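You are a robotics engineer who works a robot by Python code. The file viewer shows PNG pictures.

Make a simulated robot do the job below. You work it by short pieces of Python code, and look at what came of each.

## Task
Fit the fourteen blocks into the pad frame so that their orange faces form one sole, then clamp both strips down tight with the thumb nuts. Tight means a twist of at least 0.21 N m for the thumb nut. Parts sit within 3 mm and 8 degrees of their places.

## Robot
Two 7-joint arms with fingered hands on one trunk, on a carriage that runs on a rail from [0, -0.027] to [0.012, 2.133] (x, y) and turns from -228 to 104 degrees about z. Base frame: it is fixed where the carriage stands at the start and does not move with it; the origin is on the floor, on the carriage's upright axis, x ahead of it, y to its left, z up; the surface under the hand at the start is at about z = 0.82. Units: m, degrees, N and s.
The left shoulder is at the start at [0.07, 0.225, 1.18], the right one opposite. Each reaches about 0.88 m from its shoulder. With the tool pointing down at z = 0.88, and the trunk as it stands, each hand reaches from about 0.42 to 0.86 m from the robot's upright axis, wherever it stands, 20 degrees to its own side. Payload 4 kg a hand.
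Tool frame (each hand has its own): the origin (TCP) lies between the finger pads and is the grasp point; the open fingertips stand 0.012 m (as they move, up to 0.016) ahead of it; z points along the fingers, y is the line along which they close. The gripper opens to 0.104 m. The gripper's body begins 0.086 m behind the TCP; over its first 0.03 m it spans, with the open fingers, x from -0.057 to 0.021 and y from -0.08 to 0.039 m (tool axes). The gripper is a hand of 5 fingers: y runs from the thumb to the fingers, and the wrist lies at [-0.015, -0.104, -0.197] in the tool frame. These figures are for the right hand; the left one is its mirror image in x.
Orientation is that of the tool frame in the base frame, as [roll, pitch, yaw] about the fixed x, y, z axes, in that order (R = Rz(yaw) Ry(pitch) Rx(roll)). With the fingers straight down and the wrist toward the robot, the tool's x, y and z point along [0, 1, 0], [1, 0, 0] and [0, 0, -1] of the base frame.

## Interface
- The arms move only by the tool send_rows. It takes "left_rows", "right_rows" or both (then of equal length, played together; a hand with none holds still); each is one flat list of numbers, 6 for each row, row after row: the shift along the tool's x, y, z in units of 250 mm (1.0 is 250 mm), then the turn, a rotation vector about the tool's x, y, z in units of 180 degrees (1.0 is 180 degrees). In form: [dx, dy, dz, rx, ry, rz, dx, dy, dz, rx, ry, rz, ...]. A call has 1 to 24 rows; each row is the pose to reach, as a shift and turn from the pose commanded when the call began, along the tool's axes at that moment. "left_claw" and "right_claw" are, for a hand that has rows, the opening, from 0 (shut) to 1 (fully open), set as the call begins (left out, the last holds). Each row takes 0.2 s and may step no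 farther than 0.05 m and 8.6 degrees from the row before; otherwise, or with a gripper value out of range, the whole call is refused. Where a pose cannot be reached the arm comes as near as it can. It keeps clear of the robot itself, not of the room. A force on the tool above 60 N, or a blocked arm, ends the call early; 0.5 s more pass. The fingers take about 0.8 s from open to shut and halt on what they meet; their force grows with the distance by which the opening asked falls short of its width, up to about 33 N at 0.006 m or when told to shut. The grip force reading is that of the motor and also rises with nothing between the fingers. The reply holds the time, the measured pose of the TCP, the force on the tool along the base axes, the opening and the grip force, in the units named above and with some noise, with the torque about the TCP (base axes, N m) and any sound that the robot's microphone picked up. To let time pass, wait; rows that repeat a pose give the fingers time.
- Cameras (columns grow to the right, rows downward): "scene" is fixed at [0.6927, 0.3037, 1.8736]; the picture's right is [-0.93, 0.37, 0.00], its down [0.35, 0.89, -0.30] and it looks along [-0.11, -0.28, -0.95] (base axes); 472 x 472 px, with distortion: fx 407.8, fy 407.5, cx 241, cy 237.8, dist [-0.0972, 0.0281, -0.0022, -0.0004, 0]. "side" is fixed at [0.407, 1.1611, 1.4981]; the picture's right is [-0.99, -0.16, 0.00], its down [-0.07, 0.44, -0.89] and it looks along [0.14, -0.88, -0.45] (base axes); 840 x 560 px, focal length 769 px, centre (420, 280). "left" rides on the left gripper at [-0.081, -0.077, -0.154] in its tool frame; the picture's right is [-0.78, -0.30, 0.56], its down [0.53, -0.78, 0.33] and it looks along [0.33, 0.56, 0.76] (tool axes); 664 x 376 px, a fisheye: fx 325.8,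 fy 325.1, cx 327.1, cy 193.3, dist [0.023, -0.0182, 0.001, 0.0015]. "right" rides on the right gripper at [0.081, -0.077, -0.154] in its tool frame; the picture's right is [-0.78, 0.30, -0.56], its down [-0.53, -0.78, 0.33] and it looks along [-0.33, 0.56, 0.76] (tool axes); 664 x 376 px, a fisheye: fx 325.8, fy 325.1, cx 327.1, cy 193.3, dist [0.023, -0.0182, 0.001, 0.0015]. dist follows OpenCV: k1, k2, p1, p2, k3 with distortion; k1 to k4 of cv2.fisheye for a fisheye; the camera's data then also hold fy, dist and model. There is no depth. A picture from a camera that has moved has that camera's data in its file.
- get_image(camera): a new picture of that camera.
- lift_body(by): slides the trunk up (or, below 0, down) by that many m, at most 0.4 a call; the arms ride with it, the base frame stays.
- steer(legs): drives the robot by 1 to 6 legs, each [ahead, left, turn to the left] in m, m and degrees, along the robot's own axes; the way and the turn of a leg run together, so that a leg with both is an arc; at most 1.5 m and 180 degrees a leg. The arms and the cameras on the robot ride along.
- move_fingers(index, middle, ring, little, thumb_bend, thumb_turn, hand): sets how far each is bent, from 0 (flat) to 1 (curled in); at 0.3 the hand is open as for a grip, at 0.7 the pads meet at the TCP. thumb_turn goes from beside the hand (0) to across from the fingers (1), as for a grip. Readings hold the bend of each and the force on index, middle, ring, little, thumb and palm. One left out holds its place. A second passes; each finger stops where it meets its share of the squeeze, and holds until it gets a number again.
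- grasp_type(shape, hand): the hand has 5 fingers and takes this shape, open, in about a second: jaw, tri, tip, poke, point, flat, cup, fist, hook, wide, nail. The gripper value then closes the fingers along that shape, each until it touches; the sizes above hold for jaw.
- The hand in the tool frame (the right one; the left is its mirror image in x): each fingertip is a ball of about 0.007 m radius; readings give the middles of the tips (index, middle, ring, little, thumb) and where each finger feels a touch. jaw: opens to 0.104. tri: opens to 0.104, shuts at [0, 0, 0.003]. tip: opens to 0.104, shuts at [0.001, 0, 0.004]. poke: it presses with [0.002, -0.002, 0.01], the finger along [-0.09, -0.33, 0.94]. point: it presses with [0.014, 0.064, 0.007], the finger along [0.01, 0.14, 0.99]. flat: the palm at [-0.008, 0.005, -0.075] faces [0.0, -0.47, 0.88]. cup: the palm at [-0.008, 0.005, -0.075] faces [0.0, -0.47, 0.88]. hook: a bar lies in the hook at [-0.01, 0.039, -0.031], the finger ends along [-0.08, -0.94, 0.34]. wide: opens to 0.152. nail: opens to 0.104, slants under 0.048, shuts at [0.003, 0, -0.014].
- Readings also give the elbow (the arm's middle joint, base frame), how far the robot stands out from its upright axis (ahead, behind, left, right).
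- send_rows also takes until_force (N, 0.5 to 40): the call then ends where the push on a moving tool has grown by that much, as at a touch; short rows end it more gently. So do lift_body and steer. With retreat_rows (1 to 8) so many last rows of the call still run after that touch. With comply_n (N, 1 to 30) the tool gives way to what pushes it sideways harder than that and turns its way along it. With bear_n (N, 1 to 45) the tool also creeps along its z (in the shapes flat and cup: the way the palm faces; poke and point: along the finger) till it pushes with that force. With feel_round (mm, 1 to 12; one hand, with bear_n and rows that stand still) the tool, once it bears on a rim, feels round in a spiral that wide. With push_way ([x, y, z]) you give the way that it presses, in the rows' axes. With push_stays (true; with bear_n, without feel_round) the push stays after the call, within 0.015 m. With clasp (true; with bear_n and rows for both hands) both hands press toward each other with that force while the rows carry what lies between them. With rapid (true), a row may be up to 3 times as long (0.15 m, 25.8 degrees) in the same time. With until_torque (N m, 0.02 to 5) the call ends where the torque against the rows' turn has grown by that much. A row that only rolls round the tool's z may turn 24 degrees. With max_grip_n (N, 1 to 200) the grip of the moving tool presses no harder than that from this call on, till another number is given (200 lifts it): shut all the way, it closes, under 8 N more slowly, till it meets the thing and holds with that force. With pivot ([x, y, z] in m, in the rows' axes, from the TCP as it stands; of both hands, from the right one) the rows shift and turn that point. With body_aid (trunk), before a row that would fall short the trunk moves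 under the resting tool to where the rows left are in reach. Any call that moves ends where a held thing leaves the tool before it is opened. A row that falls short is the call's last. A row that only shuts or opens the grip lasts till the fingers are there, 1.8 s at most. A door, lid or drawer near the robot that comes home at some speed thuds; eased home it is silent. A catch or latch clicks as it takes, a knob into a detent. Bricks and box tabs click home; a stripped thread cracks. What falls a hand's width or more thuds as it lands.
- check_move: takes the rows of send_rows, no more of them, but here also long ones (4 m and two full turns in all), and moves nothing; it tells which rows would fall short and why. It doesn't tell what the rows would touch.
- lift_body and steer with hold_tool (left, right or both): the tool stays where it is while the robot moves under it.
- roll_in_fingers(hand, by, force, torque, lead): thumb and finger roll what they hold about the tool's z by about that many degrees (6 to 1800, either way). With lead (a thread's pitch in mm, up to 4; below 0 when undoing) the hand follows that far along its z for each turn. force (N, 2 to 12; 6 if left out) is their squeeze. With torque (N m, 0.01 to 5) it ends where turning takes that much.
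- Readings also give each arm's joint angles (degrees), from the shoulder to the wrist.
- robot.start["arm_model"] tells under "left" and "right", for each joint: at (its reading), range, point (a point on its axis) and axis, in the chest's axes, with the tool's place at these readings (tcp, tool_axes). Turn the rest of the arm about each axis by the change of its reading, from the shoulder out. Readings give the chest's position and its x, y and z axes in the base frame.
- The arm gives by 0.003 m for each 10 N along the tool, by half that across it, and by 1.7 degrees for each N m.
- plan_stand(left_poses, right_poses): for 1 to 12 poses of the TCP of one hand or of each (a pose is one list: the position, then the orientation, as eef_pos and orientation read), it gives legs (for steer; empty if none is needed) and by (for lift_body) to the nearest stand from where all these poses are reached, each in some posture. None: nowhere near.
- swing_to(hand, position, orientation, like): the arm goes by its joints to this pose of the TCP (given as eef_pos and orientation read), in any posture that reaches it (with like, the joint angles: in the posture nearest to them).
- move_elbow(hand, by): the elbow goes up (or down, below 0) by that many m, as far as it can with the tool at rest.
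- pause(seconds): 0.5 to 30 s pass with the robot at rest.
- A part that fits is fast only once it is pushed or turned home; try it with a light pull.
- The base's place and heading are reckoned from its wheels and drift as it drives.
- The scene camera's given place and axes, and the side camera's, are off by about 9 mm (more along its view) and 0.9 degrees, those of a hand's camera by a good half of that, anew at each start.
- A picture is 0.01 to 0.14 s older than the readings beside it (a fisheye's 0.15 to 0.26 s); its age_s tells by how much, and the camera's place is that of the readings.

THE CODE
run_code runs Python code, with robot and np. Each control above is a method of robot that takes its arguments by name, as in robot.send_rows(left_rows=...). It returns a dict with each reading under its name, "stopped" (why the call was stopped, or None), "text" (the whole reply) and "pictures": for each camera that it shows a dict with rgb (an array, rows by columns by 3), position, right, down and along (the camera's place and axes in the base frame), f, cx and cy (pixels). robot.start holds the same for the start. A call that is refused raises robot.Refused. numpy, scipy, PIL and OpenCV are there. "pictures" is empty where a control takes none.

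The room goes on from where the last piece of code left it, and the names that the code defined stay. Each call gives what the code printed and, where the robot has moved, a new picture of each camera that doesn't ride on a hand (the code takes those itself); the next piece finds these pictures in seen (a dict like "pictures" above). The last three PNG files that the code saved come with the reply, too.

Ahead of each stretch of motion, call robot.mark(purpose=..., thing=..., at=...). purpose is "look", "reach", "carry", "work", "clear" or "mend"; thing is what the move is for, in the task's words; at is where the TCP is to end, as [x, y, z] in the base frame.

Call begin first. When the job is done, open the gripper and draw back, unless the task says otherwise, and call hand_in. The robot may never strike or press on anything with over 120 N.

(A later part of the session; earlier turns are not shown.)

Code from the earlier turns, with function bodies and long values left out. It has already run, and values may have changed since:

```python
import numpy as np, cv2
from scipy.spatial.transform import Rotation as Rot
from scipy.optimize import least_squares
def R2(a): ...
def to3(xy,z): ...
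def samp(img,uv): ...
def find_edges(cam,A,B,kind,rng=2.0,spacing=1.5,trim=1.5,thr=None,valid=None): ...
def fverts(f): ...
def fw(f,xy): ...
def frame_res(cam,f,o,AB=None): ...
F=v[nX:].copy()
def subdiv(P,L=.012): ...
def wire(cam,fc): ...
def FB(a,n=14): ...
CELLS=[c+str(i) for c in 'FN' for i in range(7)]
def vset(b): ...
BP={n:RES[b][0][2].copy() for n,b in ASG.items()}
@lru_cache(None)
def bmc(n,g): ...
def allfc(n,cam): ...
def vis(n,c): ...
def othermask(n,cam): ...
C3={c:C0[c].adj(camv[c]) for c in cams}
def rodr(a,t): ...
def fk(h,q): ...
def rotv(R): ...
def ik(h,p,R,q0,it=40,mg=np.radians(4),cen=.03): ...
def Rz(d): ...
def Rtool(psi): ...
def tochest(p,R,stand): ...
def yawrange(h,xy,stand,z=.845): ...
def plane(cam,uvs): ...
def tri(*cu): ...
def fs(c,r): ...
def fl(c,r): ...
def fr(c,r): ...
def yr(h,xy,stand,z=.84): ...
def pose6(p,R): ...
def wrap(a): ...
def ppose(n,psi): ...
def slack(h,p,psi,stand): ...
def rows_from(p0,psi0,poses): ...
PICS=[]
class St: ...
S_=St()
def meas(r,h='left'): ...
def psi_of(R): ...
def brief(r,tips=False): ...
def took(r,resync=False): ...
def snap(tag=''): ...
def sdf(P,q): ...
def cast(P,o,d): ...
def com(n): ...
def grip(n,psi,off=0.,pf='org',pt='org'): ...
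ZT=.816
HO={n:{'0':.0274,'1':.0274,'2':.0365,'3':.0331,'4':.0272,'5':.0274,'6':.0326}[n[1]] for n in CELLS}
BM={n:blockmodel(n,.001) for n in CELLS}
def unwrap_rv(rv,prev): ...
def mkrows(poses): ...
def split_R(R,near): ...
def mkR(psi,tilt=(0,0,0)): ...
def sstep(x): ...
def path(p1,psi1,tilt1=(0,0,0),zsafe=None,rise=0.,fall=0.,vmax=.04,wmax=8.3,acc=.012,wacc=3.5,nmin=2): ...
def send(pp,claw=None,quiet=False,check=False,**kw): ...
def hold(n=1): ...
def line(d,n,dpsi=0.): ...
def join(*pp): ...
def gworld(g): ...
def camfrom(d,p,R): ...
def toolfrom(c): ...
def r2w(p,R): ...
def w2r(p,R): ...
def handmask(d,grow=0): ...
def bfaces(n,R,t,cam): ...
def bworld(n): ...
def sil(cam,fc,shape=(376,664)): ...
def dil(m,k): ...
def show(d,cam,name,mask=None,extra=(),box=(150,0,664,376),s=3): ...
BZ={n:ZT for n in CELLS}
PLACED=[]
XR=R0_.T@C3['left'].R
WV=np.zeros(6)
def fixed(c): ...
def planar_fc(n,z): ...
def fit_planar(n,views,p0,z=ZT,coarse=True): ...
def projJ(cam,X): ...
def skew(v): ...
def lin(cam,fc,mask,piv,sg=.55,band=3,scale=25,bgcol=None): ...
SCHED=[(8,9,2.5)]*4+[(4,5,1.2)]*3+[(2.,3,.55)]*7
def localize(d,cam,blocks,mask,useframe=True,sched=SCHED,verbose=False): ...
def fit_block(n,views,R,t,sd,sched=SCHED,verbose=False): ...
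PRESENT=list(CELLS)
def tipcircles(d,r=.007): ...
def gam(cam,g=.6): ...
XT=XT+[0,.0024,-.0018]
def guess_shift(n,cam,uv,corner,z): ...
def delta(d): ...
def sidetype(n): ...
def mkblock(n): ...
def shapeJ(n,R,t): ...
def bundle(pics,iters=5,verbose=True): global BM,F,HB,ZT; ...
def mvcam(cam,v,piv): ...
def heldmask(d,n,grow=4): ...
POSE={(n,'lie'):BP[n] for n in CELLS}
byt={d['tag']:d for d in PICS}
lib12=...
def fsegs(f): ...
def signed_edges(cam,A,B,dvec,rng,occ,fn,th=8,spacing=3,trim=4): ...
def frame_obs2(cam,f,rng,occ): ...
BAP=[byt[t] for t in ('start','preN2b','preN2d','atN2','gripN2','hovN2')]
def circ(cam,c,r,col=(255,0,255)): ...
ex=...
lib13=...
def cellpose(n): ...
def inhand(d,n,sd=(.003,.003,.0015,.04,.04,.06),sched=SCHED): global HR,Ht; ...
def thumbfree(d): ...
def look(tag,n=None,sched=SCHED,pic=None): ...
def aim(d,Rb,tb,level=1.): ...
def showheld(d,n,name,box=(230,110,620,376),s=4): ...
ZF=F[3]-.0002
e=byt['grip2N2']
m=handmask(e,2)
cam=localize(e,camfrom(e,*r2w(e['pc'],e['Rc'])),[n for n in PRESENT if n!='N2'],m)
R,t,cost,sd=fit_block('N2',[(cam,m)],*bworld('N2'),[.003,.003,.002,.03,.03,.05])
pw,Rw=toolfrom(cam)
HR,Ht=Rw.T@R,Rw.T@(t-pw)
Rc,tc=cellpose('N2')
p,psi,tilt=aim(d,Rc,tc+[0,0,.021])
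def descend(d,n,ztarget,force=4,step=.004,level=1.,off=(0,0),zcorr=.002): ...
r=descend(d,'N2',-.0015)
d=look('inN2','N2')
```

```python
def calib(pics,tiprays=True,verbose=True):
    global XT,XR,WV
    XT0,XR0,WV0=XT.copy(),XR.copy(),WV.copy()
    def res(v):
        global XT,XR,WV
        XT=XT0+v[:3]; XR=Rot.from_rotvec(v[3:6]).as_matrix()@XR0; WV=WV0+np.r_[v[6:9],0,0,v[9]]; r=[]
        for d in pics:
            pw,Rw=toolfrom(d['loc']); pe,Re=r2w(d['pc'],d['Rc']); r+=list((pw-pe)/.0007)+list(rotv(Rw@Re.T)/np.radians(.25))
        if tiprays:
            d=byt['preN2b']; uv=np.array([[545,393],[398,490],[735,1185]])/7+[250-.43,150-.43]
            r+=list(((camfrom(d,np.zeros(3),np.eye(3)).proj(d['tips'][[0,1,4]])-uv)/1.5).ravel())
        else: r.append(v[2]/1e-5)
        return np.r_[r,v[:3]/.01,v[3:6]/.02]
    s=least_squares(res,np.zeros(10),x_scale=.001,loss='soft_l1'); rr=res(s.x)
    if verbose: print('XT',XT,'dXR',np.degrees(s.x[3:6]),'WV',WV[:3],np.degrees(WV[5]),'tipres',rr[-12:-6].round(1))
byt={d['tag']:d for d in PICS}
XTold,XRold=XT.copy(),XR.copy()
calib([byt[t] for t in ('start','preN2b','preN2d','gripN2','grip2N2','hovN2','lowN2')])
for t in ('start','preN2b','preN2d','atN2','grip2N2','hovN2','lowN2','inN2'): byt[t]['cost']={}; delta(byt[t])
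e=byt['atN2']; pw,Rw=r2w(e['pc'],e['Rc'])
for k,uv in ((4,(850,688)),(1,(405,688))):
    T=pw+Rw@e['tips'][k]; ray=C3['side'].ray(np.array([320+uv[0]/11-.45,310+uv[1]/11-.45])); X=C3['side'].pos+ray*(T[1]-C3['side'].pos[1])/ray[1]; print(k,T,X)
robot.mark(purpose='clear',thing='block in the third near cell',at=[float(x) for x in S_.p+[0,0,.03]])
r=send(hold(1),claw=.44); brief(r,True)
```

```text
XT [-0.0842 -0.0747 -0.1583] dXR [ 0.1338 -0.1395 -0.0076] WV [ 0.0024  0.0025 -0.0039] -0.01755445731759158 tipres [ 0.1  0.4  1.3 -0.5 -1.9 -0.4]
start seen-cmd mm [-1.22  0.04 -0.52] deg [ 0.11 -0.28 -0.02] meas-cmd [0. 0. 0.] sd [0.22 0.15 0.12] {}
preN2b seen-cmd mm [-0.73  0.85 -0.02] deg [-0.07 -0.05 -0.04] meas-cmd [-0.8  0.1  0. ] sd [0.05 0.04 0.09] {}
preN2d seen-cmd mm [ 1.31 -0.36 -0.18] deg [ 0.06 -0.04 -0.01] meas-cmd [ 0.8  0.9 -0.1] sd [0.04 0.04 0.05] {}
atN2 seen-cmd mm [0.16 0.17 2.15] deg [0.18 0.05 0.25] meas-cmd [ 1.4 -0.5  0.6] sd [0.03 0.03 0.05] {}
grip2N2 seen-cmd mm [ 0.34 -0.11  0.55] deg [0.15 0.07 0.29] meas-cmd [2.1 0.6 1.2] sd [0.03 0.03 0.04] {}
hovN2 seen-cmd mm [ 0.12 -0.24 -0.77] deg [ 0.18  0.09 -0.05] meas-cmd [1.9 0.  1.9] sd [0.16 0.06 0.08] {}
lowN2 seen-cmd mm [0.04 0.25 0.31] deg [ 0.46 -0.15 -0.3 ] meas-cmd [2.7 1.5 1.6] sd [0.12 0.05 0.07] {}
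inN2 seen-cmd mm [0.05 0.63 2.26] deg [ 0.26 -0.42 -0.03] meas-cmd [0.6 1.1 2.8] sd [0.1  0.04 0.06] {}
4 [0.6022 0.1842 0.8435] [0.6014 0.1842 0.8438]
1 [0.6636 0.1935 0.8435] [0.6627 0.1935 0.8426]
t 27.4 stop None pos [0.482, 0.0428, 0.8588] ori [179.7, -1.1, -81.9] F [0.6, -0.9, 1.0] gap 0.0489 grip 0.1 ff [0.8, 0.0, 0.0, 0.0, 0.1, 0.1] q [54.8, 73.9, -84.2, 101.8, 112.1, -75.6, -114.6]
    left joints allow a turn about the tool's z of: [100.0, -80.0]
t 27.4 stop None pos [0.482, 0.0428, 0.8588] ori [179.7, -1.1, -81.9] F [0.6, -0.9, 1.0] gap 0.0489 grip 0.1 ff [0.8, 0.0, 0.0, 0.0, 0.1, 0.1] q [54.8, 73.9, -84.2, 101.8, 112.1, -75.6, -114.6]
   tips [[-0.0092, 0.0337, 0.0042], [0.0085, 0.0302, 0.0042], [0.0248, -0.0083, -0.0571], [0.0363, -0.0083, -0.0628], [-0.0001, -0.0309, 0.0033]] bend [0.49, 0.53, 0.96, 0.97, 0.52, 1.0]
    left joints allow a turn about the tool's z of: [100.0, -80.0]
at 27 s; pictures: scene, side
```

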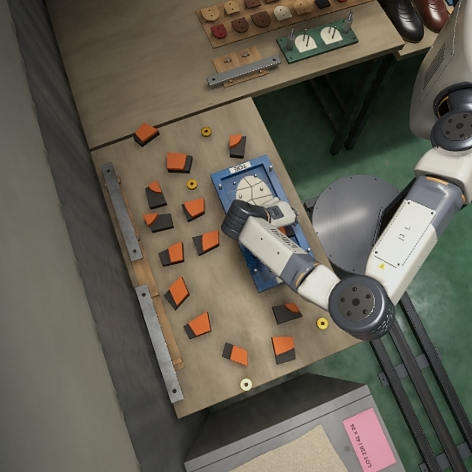

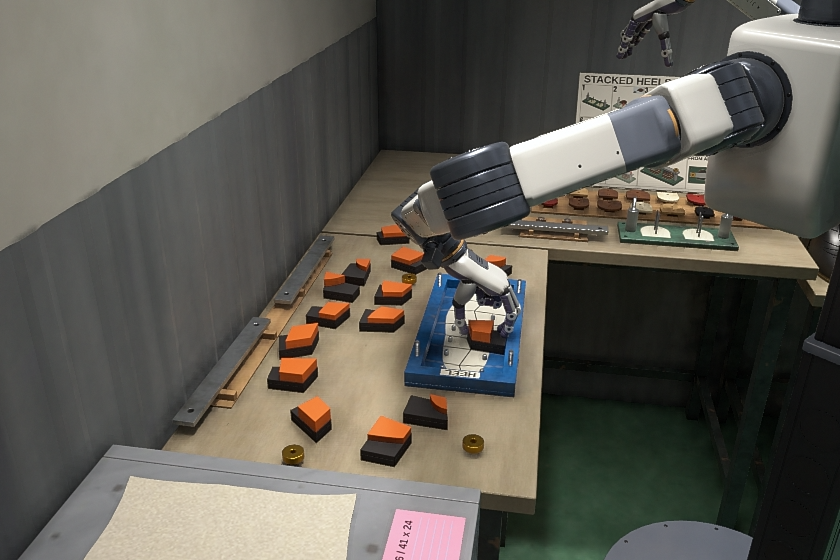

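```python
lib14=r'''
def cname(n): return 'block for the %s cell %d from the heel'%('far' if n[0]=='F' else 'near',int(n[1])+1)
def gworld(g):
    p=BP[g['n']]; a=np.degrees(p[2])+g['psi']; a=g.get('near',0)+wrap(a-g.get('near',0)); return p[:2]+R2(p[2])@g['c'],a
def with_hold(pp,n=1): return join(pp,([pp[0][-1]]*n,[pp[1][-1]]*n))
def cmdpose(pw,psi):
    p,R=w2r(pw,Rtool(psi)); return p,psi+wrap(psi_of(R)-psi)
ZS=0.893   # TCP height at which the fingertips clear studs and blocks
TZ=.0036
def seated(n,d):
    "fit the released block and enter it as placed"
    Rc,tc=cellpose(n); best=None; m=d['mask'] if 'mask0' not in d else d['mask0']
    for z in (0,.009):
        R,t,cost,sd=fit_block(n,[(d['loc'],m)],Rc,tc+[0,0,z],[.001,.001,.002,.03,.03,.03],SCHED[4:])
        if cost and (best is None or cost[0]<best[2][0]): best=(R,t,cost)
    R,t,cost=best; print('   seated?',n,((t-tc)*1000).round(1),np.degrees(rotv(R@Rc.T)).round(1),cost)
    return t-tc
def enter(n,off=(0,0),yaw=0):
    Rc,tc=cellpose(n); BP[n]=np.array([tc[0]+off[0],tc[1]+off[1],F[2]+yaw,0]); BZ[n]=ZF; POSE[n,'in']=BP[n]
    if n not in PLACED: PLACED.append(n)
    if n not in PRESENT: PRESENT.append(n)
def look(tag,n=None,sched=SCHED,pic=None,skip=()):
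    d=pic or snap(tag); m=handmask(d,2); d['mask0']=m.copy()
    if n is not None:
        cost,s=inhand(d,n,sd=(.0015,.0015,.0008,.025,.025,.04)); m&=heldmask(d,n,4)
    d['mask']=m; d['world']={k:(k,'in' if k in PLACED else 'lie') for k in PRESENT}
    localize(d,camfrom(d,*r2w(d['pc'],d['Rc'])),[k for k in PRESENT if k not in PLACED and k not in skip],m,sched=sched); delta(d)
    if n is not None:
        pw,Rw=toolfrom(d['loc']); Rb,tb=Rw@HR,pw+Rw@Ht; Rc,tc=cellpose(n); d['err']=tb-tc; d['rerr']=np.degrees(rotv(Rb@Rc.T))
        print('   block-cell mm',(d['err']*1000).round(2),'deg',d['rerr'].round(2),'in hand',(Ht*1000).round(1),'cost',cost,'sd',(s[:3]*1000).round(2),np.degrees(s[3:]).round(2))
    return d
def approach(g,hc,claw=None):
    n=g['n']; xy,a=gworld(g); g['hc']=hc; zg=ZT+hc+TZ
    robot.mark(purpose='reach',thing=cname(n),at=[float(xy[0]),float(xy[1]),float(zg-WV[2])])
    p,psi=cmdpose(np.r_[xy,ZT+HO[n]+.0115+.012],a)
    r=send(path(p,psi,zsafe=ZS+.008),claw=claw,check=True)
    d=look('pre'+n,skip=[n]); m=d['mask']
    R,t,cost,sd=fit_block(n,[(d['loc'],m)],*bworld(n),[.003,.003,.0002,.001,.001,.05]); yaw=np.arctan2(R[1,0],R[0,0])
    print('   block moved mm',((t[:2]-BP[n][:2])*1000).round(1),'deg %.1f'%wrap(np.degrees(yaw-BP[n][2])),cost)
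    ok=bool(cost) and cost[0]<.5 and np.linalg.norm(t[:2]-BP[n][:2])<.003
    if ok: BP[n][:3]=[t[0],t[1],BP[n][2]+np.radians(wrap(np.degrees(yaw-BP[n][2])))]
    else: show(d,d['loc'],'a.png')
    return ok
def grasp(g,margin=.012,force=12):
    global HR,Ht
    n=g['n']; xy,a=gworld(g); p,psi=cmdpose(np.r_[xy,ZT+g['hc']+TZ],a)
    r=send(path(p,psi,fall=.012,vmax=.005,acc=.003),claw=(g['wmax']+margin)/.104,until_force=4)
    if r['stopped'] and S_.p[2]-p[2]>.003: raise RuntimeError('touched early')
    r=send(hold(1),claw=0,max_grip_n=force)
    if r['left_grasp_force']<.5*force: r=send(hold(1),claw=0,max_grip_n=force)
    print('   tips',r['left_fingertips'][:2],r['left_fingertips'][4],r.get('left_touch'))
    d=look('grip'+n,skip=[n])
    R,t,cost,sd=fit_block(n,[(d['loc'],d['mask'])],*bworld(n),[.003,.003,.0003,.015,.015,.08])
    pw,Rw=toolfrom(d['loc']); HR,Ht=Rw.T@R,Rw.T@(t-pw); d['HR'],d['Ht']=HR,Ht
    print('   gripped: shift',((t-bworld(n)[1])*1000).round(1),np.degrees(rotv(R@bworld(n)[0].T)).round(1),cost,'in hand',(Ht*1000).round(1),'w',round(g['w'],4))
    return r['left_grasp_force']>.5*force and abs(r['left_finger_gap']-g['w'])<.008
def carry(g,hover):
    n=g['n']; Rc,tc=cellpose(n); Rt=Rc@HR.T; psi=g['psi']+wrap(psi_of(Rt)-g['psi']); pt=tc+[0,0,hover]-Rtool(psi)@Ht
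    p,psi=cmdpose(pt,psi); robot.mark(purpose='carry',thing=cname(n),at=[float(x) for x in p-[0,0,hover]])
    PRESENT.remove(n)
    r=send(with_hold(path(p,psi,zsafe=.884-WV[2]+Ht[2]+.002)),check=True)
    return look('hov'+n,n)
def release(g,margin=.010):
    n=g['n']; robot.mark(purpose='clear',thing=cname(n),at=[float(x) for x in S_.p+[0,0,.04]])
    r=send(hold(1),claw=(g['wmax']+margin)/.104); enter(n)
    d=look('rel'+n); e=seated(n,d); return d,e
'''
open('lib14.py','w').write(lib14); exec(lib14)
enter('N2'); d=look('relN2'); seated('N2',d)
g=grip('N3',-191); print(g)
ok=approach(g,.0275); print(ok)
```

```text
relN2 seen-cmd mm [-0.14  0.52  0.46] deg [ 0.31 -0.46 -0.07] meas-cmd [1.9 0.2 2.6] sd [0.08 0.03 0.06] {'frame': (395, 0.09)}
   seated? N2 [1.3 0.9 0.3] [ 1.3 -1.3 -0.1] [0.42]
{'n': 'N3', 'psi': -191, 'c': array([0.0079, 0.0001]), 'w': np.float64(0.04009999999999725), 'wmax': np.float64(0.04129999999999728), 'balls': array([[-0.0165,  0.0135],
       [-0.0209, -0.003 ],
       [ 0.0344, -0.0051]]), 'ang': [-4, -4, -5]}
t 33.4 stop None pos [0.7787, 0.0985, 0.8767] ori [180.0, 0.2, 97.6] F [-0.6, -1.3, -0.5] gap 0.0469 grip 0.2 ff [0.0, 0.0, 0.0, 0.0, 0.0, 0.0] q [52.4, 75.0, -75.5, 85.9, 42.1, -53.6, 79.5]
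    left joints allow a turn about the tool's z of: [30.0, -110.0]
preN3 seen-cmd mm [1.55 0.46 1.56] deg [-0.44  0.21 -0.17] meas-cmd [ 0.6 -0.9  0.5] sd [0.07 0.05 0.1 ] {'F3': 0.18, 'F5': 0.39, 'F6': 0.16, 'N1': 0.38}
   block moved mm [-0.4 -0.1] deg 0.0 [0.19]
True
at 33 s; pictures: scene, side
```

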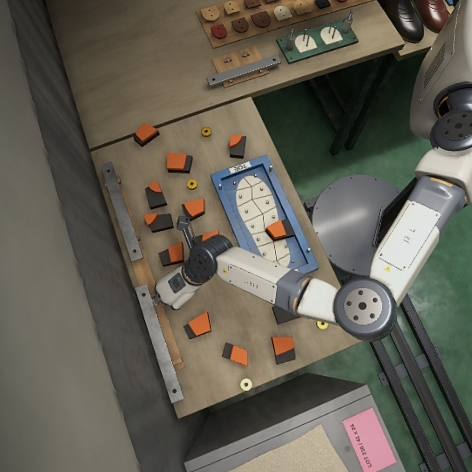

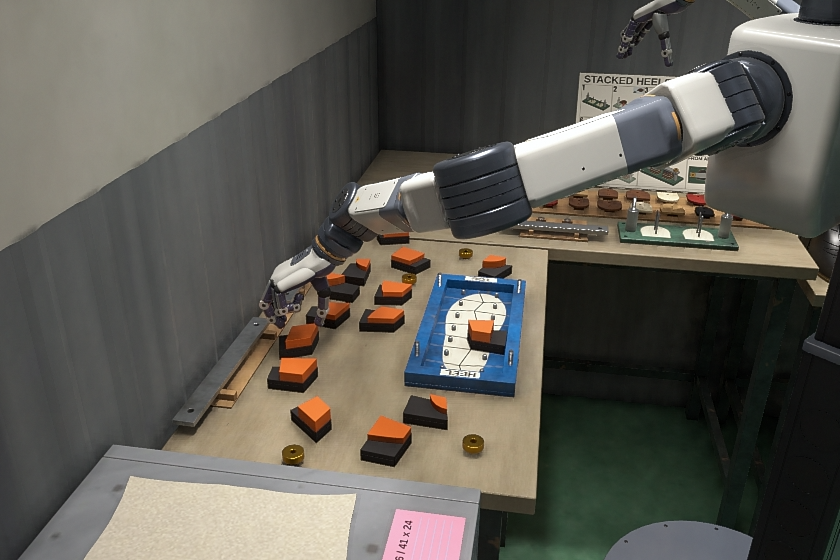

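```python
def grasp(g,margin=.012,force=12,dz=0.):
    global HR,Ht
    n=g['n']; xy,a=gworld(g); d=PICS[-1]; e=toolfrom(d['loc'])[0]-r2w(d['pc'],d['Rc'])[0]
    p,psi=cmdpose(np.r_[xy-.7*np.clip(e[:2],-.003,.003),ZT+g['hc']+TZ+dz],a)
    r=send(path(p,psi,fall=.012,vmax=.005,acc=.003),claw=(g['wmax']+margin)/.104,until_force=4)
    if r['stopped'] and S_.p[2]-p[2]>.003: raise RuntimeError('touched early')
    r=send(hold(1),claw=0,max_grip_n=force)
    if r['left_grasp_force']<.5*force: r=send(hold(1),claw=0,max_grip_n=force)
    print('   tips',r['left_fingertips'][:2],r['left_fingertips'][4],r.get('left_touch'))
    d=look('grip'+n,skip=[n])
    R,t,cost,sd=fit_block(n,[(d['loc'],d['mask'])],*bworld(n),[.003,.003,.0003,.015,.015,.08])
    pw,Rw=toolfrom(d['loc']); HR,Ht=Rw.T@R,Rw.T@(t-pw); d['HR'],d['Ht']=HR,Ht
    print('   gripped: shift',((t-bworld(n)[1])*1000).round(1),np.degrees(rotv(R@bworld(n)[0].T)).round(1),cost,'in hand',(Ht*1000).round(1),'w',round(g['w'],4))
    return r['left_grasp_force']>.5*force and abs(r['left_finger_gap']-g['w'])<.008
if grasp(g):
    d=carry(g,.042); showheld(d,'N3','a.png')
```

```text
t 35.2 stop None pos [0.7773, 0.0994, 0.8518] ori [180.0, 0.1, 97.6] F [-0.6, -0.8, 0.6] gap 0.0518 grip 0.0 ff [0.1, 0.0, 0.0, 0.1, 0.1, 0.1] q [54.0, 73.5, -80.7, 83.8, 40.7, -50.7, 82.4]
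    left joints allow a turn about the tool's z of: [30.0, -100.0]
t 36.7 stop None pos [0.7775, 0.0994, 0.8519] ori [180.0, 0.1, 97.6] F [0.5, -0.7, -0.2] gap 0.0354 grip 12.1 ff [5.4, 5.7, 0.1, 0.0, 11.0, 0.0] q [54.0, 73.6, -80.7, 83.8, 40.7, -50.7, 82.4]
    left joints allow a turn about the tool's z of: [30.0, -100.0]
   tips [[-0.0082, 0.0238, 0.0036], [0.0087, 0.0242, 0.0034]] [-0.0004, -0.0249, 0.0029] [[-0.0076, 0.0192, 0.0038], [0.0086, 0.0203, 0.0049], None, None, [-0.001, -0.0196, 0.0029]]
gripN3 seen-cmd mm [ 1.02  1.06 -0.19] deg [-0.26 -0.22 -0.29] meas-cmd [0.9 0.4 1.3] sd [0.04 0.03 0.07] {'F3': 0.2, 'F5': 0.27, 'F6': 0.18, 'N1': 0.37}
   gripped: shift [-0.6 -0.5  0.2] [-1.1  0.   1.6] [0.17] in hand [ 0.7  6.9 30.7] w 0.0401
t 43.6 stop None pos [0.4791, -0.0006, 0.9013] ori [-179.9, 0.1, -103.1] F [0.2, 0.2, -1.0] gap 0.0339 grip 11.5 ff [5.4, 5.8, 0.0, 0.1, 11.2, 0.0] q [61.2, 64.3, -81.2, 102.6, 107.3, -92.3, -117.2]
    left joints allow a turn about the tool's z of: [90.0, -100.0]
hovN3 seen-cmd mm [1.19 0.88 0.21] deg [ 0.14  0.03 -0.22] meas-cmd [0.9 1.6 1.1] sd [0.09 0.06 0.05] {'frame': (525, 0.13), 'F0': 0.19}
   block-cell mm [ 1.55  1.05 40.63] deg [ 1.79 -1.46 -0.78] in hand [ 0.5  6.6 32.3] cost [0.31] sd [0.08 0.11 0.24] [0.12 0.12 0.08]
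at 44 s; pictures: scene, side, a.png
```

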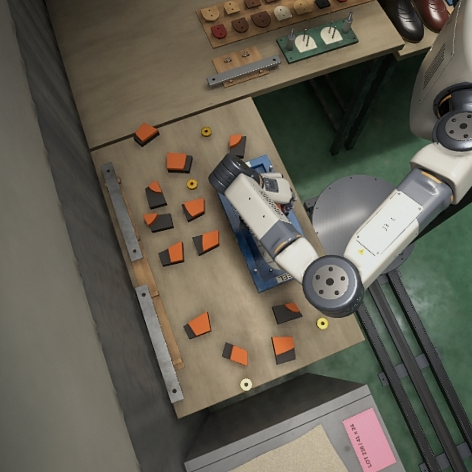

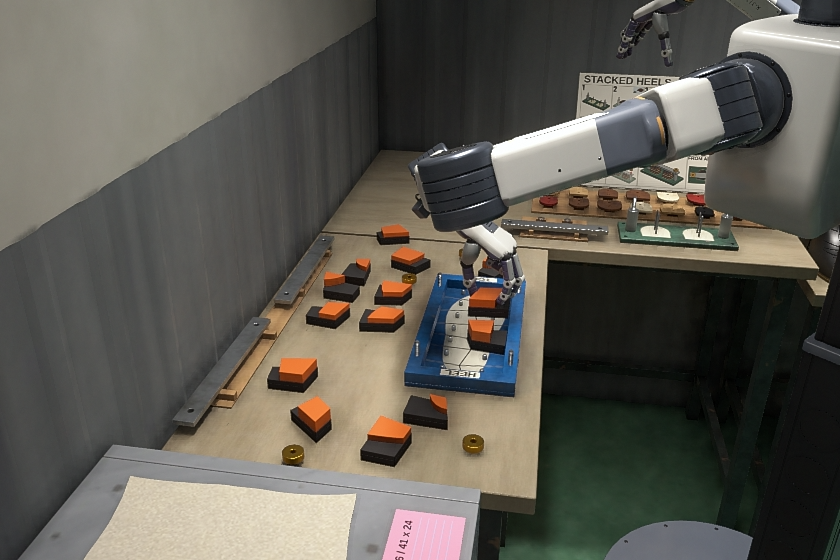

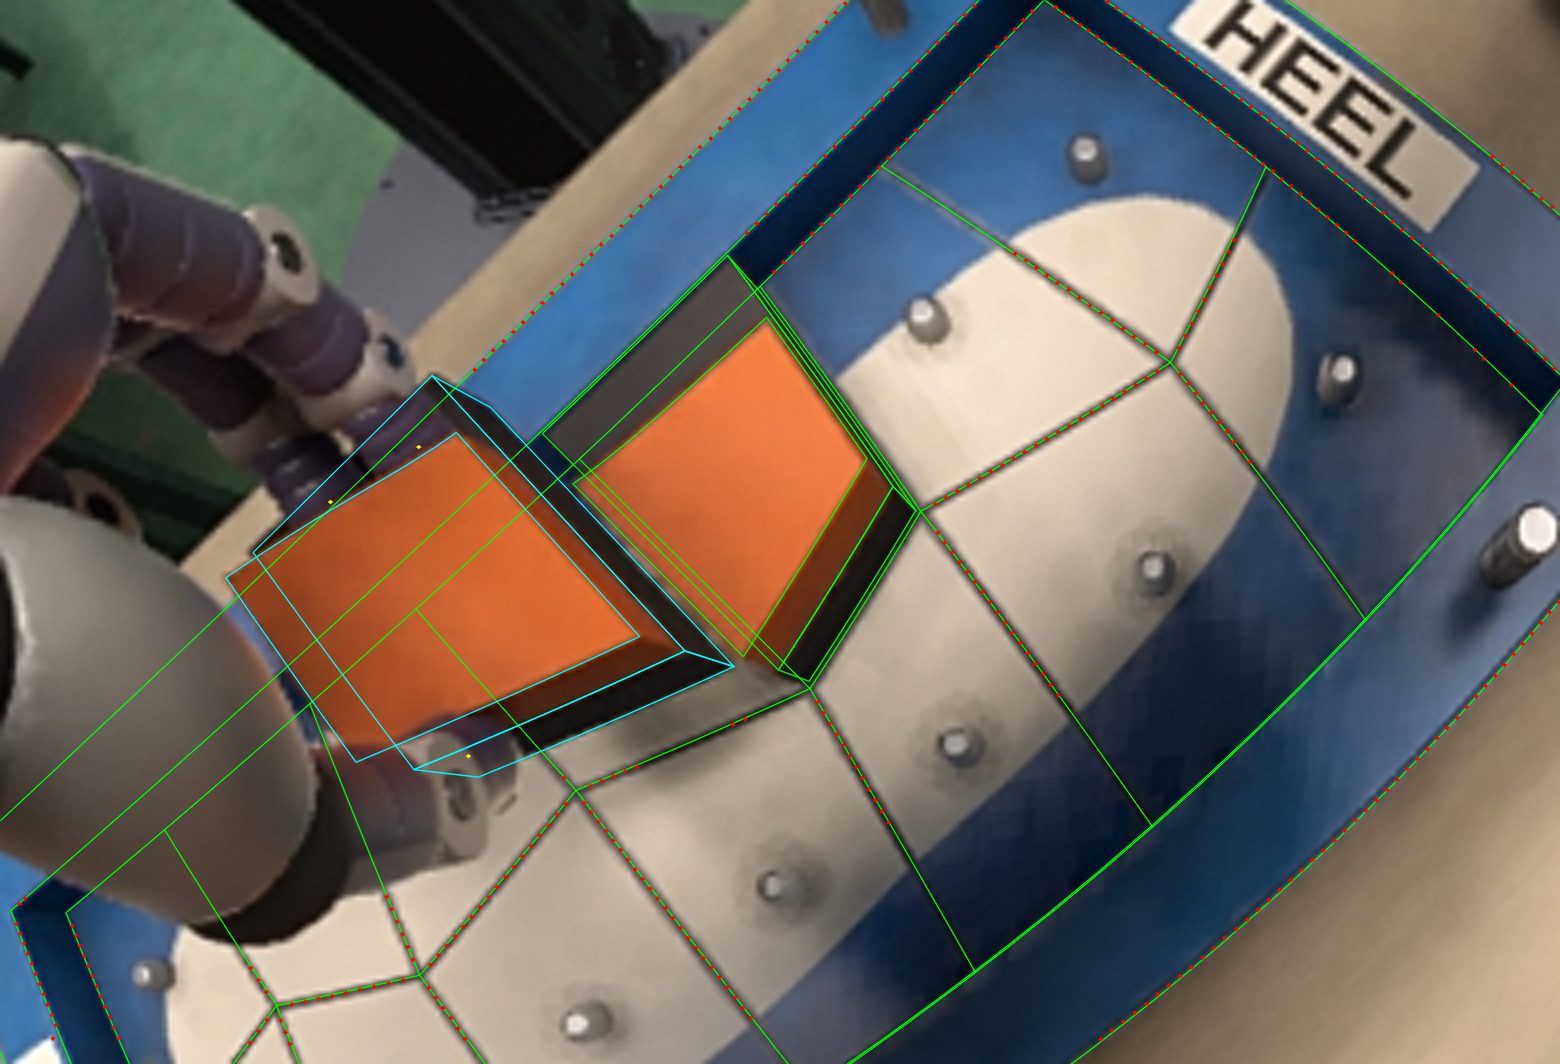

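```python
def zest(d):
    "height of the held block's bottom over the floor, from picture d and the readings since"
    return d['err'][2]+(np.array(S_.r['left_eef_pos'])[2]-d['pm'][2])
r=descend(d,'N3',-.001,zcorr=.001,off=(.0001,-.0001),step=.005); z=zest(d); print('z',z)
if z<.003:
    d2,e=release(g); show(d2,d2['loc'],'a.png',box=(230,110,620,376),s=4)
```

```text
t 45.7 stop stopped in row 8 (left hand): the force on the tool changed by as much as was asked; the commanded pose now lies on the row's line, as far along as the tool got pos [0.4785, -0.0026, 0.8766] ori [179.1, -2.1, -102.3] F [-0.2, 0.0, -0.5] gap 0.0344 grip 11.9 ff [5.3, 5.1, 0.0, 0.1, 10.6, 0.1] q [58.1, 63.7, -81.2, 100.0, 107.2, -89.2, -120.7]
    left joints allow a turn about the tool's z of: [90.0, -100.0] | stopped in row 8 (left hand): the force on the tool changed by as much as was asked; the commanded pose now lies on the row's line, as far along as the tool got
z 0.01592989927108479
at 46 s; pictures: scene, side
```

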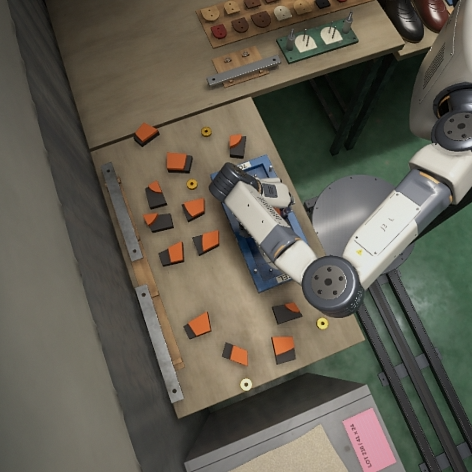

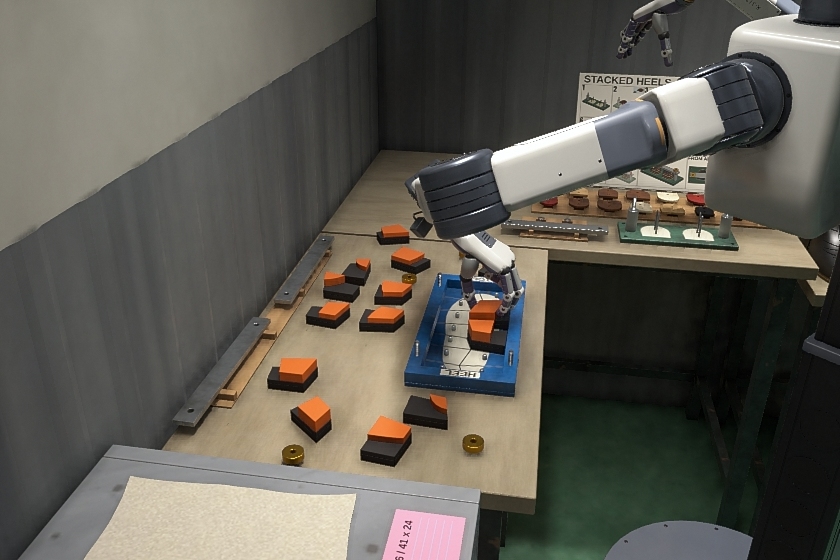

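```python
def send(pp,claw=None,quiet=False,check=False,**kw):
    poses,psis=pp
    if check:
        k=np.unique(np.linspace(0,len(poses)-1,min(24,len(poses))).round().astype(int))
        t=robot.check_move(left_rows=mkrows([poses[i] for i in k]))['text']
        if 'would fall short' in t: raise RuntimeError(t)
    nch=int(np.ceil(len(poses)/24))
    for ch in np.array_split(np.arange(len(poses)),nch):
        a=dict(left_rows=mkrows([poses[i] for i in ch]),**kw)
        if claw is not None: a['left_claw']=float(claw); claw=None
        r=took(robot.send_rows(**a)); pm,Rm=meas(r)
        if r['stopped'] and "on the row's line" in r['stopped']:
            Pp=np.array([S_.p]+[poses[i][0] for i in ch]); t=np.linspace(0,len(Pp)-1,50*len(Pp)); D=np.stack([np.interp(t,np.arange(len(Pp)),Pp[:,k]) for k in range(3)],1)
            j=np.linalg.norm(D-(pm-S_.off),axis=1).argmin(); i=ch[int(np.clip(np.ceil(t[j])-1,0,len(ch)-1))]
            S_.p,S_.R,S_.psi=D[j],poses[i][1].copy(),psis[i]; break
        elif r['stopped'] or 'bear_n' in kw or 'comply_n' in kw:
            S_.p,S_.R=pm-S_.off,Rm; S_.psi=psis[ch[0]]+wrap(psi_of(S_.R)-psis[ch[0]])
            if r['stopped']: break
        else:
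            S_.p,S_.R=poses[ch[-1]][0].copy(),poses[ch[-1]][1].copy(); S_.psi=psis[ch[-1]]
            if np.linalg.norm(r['left_contact_force'])<2.5 and np.linalg.norm(pm-S_.p)<.005: S_.off=.6*S_.off+.4*(pm-S_.p)
    if not quiet: brief(r)
    return r
def brief(r,tips=False):
    h='left'
    print('t',r['clock'],'STOP '+r['stopped'][:70] if r['stopped'] else '',r[h+'_eef_pos'],r[h+'_orientation'],'F',r[h+'_contact_force'],'gap',r[h+'_finger_gap'],'grip',r[h+'_grasp_force'],r[h+'_finger forces'],'q',[round(x) for x in r[h+'_joint angles']])
    if tips: print('   tips',r[h+'_fingertips'],'bend',r[h+'_bend'])
    ex=[l for l in r['text'].split('\n') if l.strip() and not l.startswith(('left_','right_','clock','trunk travel','robot x','stands out','chest','left joints allow','stopped in row'))]
    if ex: print('   ',' | '.join(ex))
S_.off=np.array([.0009,.0012,.0011])
Rc,tc=cellpose('N3'); p1,psi,tilt=aim(d,Rc,tc+[.0001,-.0001,d['err'][2]-.001]); print(p1,psi,np.degrees(tilt))
S_.p=np.r_[p1[:2],.8766-.0011]; S_.R=mkR(psi,tilt); S_.psi=psi
d=look('stopN3','N3'); showheld(d,'N3','a.png'); print(S_.r['left_moment'])
```

```text
[ 0.4776 -0.0022  0.8991] -192.17349047234666 [-1.0326  2.0632 -0.0186]
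stopN3 seen-cmd mm [ 0.18 -0.56  0.34] deg [-0.    0.03 -0.19] meas-cmd [ 0.9 -0.4  1.1] sd [0.07 0.04 0.05] {'frame': (524, 0.13), 'F0': 0.15}
   block-cell mm [-2.07 -3.26 15.53] deg [-1.31  1.43 -0.01] in hand [ 2.4  7.3 33.1] cost [0.28] sd [0.09 0.12 0.27] [0.14 0.12 0.11]
[0.02, 0.03, 0.0]
at 46 s; pictures: a.png
```

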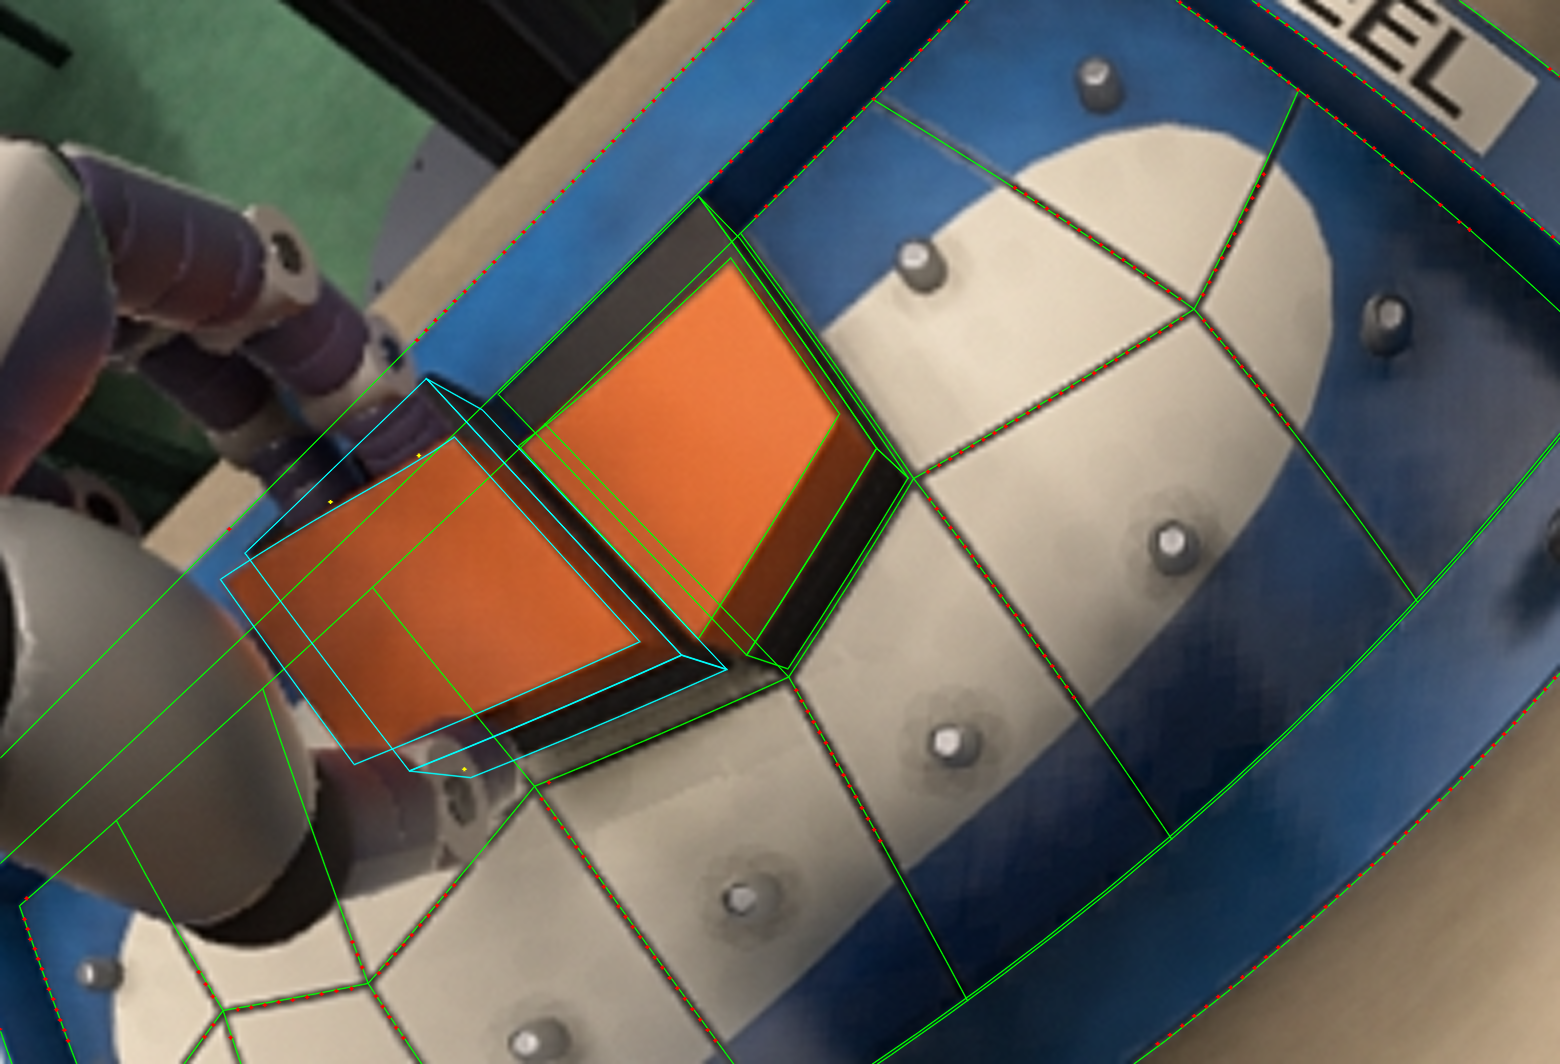

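```python
lib15=r'''
def inhand(d,n,sd,sched=SCHED,occl=None):
    global HR,Ht
    c0=camfrom(d,np.zeros(3),np.eye(3)); m=handmask(d,1)
    m=m|((cv2.erode(sil(c0,bfaces(n,HR,Ht,c0)),np.ones((9,9),np.uint8))>0)&thumbfree(d))
    if occl is not None: m&=~occl
    HR,Ht,cost,s=fit_block(n,[(c0,m)],HR,Ht,sd,sched)
    d['HR'],d['Ht'],d['n']=HR,Ht,n
    return cost,s
def occluders(cam,n,Rb,tb):
    "what may hide the held block, or confuse its foot edges"
    m=np.zeros((376,664),np.uint8); zb=tb[2]; B=to3(BM[n]['base'],0)@Rb.T+tb; hull=cv2.convexHull((B[:,:2]*1e5).astype(np.int32))
    for k in PLACED:
        if k==n or ZF+HO[k]<zb-.002: continue
        R,t=bworld(k); v=cam.pos[:2]-tb[:2]
        if np.dot(t[:2]-tb[:2],v/np.linalg.norm(v))>.005: m|=sil(cam,bfaces(k,R,t,cam))
    if zb<ZF+.007:
        cv2.polylines(m,[np.round(cam.proj(np.concatenate([to3(s,0) for s in subdiv(BM[n]['base'],.005)])@Rb.T+tb)).astype(np.int32)],True,1,3)
        m[sil(cam,[f for f in bfaces(n,Rb,tb,cam) if f[0] in (1,2) or f[0]>=7])>0]&=(m*0)[sil(cam,[f for f in bfaces(n,Rb,tb,cam) if f[0] in (1,2) or f[0]>=7])>0]|0
    if zb<F[4]:
        hx,hy,w=F[5:8]
        for q,nr in (([(hx,hy),(hx+w,hy),(hx+w,-hy),(hx,-hy)],(1,0)),([(-hx,hy),(-hx-w,hy),(-hx-w,-hy),(-hx,-hy)],(-1,0)),([(hx,hy),(hx,hy+w),(-hx,hy+w),(-hx,hy)],(0,1)),([(hx,-hy),(hx,-hy-w),(-hx,-hy-w),(-hx,-hy)],(0,-1))):
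            Q=fw(F,np.array(q))
            if np.dot(cam.pos[:2]-Q[0],nr)>0: m|=sil(cam,[(1,to3(np.concatenate(subdiv(Q)),F[4]))])
    return dil(m,3)
def look(tag,n=None,sched=SCHED,pic=None,skip=(),tight=False):
    d=pic or snap(tag); m=handmask(d,2); d['mask0']=m.copy()
    if n is not None: m&=heldmask(d,n,6)
    d['mask']=m; d['world']={k:(k,'in' if k in PLACED else 'lie') for k in PRESENT}
    localize(d,camfrom(d,*r2w(d['pc'],d['Rc'])),[k for k in PRESENT if k not in PLACED and k not in skip],m,sched=sched); delta(d)
    if n is not None:
        pw,Rw=toolfrom(d['loc']); oc=occluders(d['loc'],n,Rw@HR,pw+Rw@Ht)
        cost,s=inhand(d,n,(.0006,.0006,.00012,.002,.002,.02) if tight else (.0015,.0015,.0008,.025,.025,.04),SCHED[4:] if tight else SCHED,oc)
        Rb,tb=Rw@HR,pw+Rw@Ht; Rc,tc=cellpose(n); d['err']=tb-tc; d['rerr']=np.degrees(rotv(Rb@Rc.T))
        print('   block-cell mm',(d['err']*1000).round(2),'deg',d['rerr'].round(2),'in hand',(Ht*1000).round(1),'cost',cost,'sd',(s[:3]*1000).round(2),np.degrees(s[3:]).round(2))
    return d
def delta(d):
    pw,Rw=toolfrom(d['loc']); pe,Re=r2w(d['pc'],d['Rc']); c=d['cost']
    print(d['tag'],'seen-cmd',((pw-pe)*1000).round(1),np.degrees(rotv(Rw@Re.T)).round(1),'meas-cmd',((d['pm']-d['pc'])*1000).round(1),'sd',(d['sd'][:3].max()*1000).round(2),c.get('frame'),{k:v for k,v in c.items() if k!='frame' and v>.45})
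'''
open('lib15.py','w').write(lib15); exec(lib15)
byt={d['tag']:d for d in PICS}
HR,Ht=byt['hovN3']['HR'],byt['hovN3']['Ht']; d=look('','N3',pic=byt['stopN3'])
HR,Ht=byt['hovN3']['HR'],byt['hovN3']['Ht']; d=look('','N3',pic=byt['stopN3'],tight=True); showheld(d,'N3','a.png',box=(270,170,470,330),s=7)
```

```text
stopN3 seen-cmd [ 0.2 -0.6  0.3] [-0.   0.  -0.2] meas-cmd [ 0.9 -0.4  1.1] sd 0.07 (522, 0.13) {}
   block-cell mm [-1.47 -1.85 16.03] deg [ 0.43  1.32 -0.14] in hand [ 0.9  7.1 32.5] cost [0.28] sd [0.12 0.13 0.28] [0.14 0.22 0.12]
stopN3 seen-cmd [ 0.2 -0.6  0.3] [-0.   0.  -0.2] meas-cmd [ 0.9 -0.4  1.1] sd 0.07 (522, 0.13) {}
   block-cell mm [-0.99 -2.09 16.17] deg [-0.03  0.35 -0.04] in hand [ 1.   6.6 32.4] cost [0.31] sd [0.07 0.07 0.11] [0.09 0.1  0.11]
at 46 s; pictures: a.png
```

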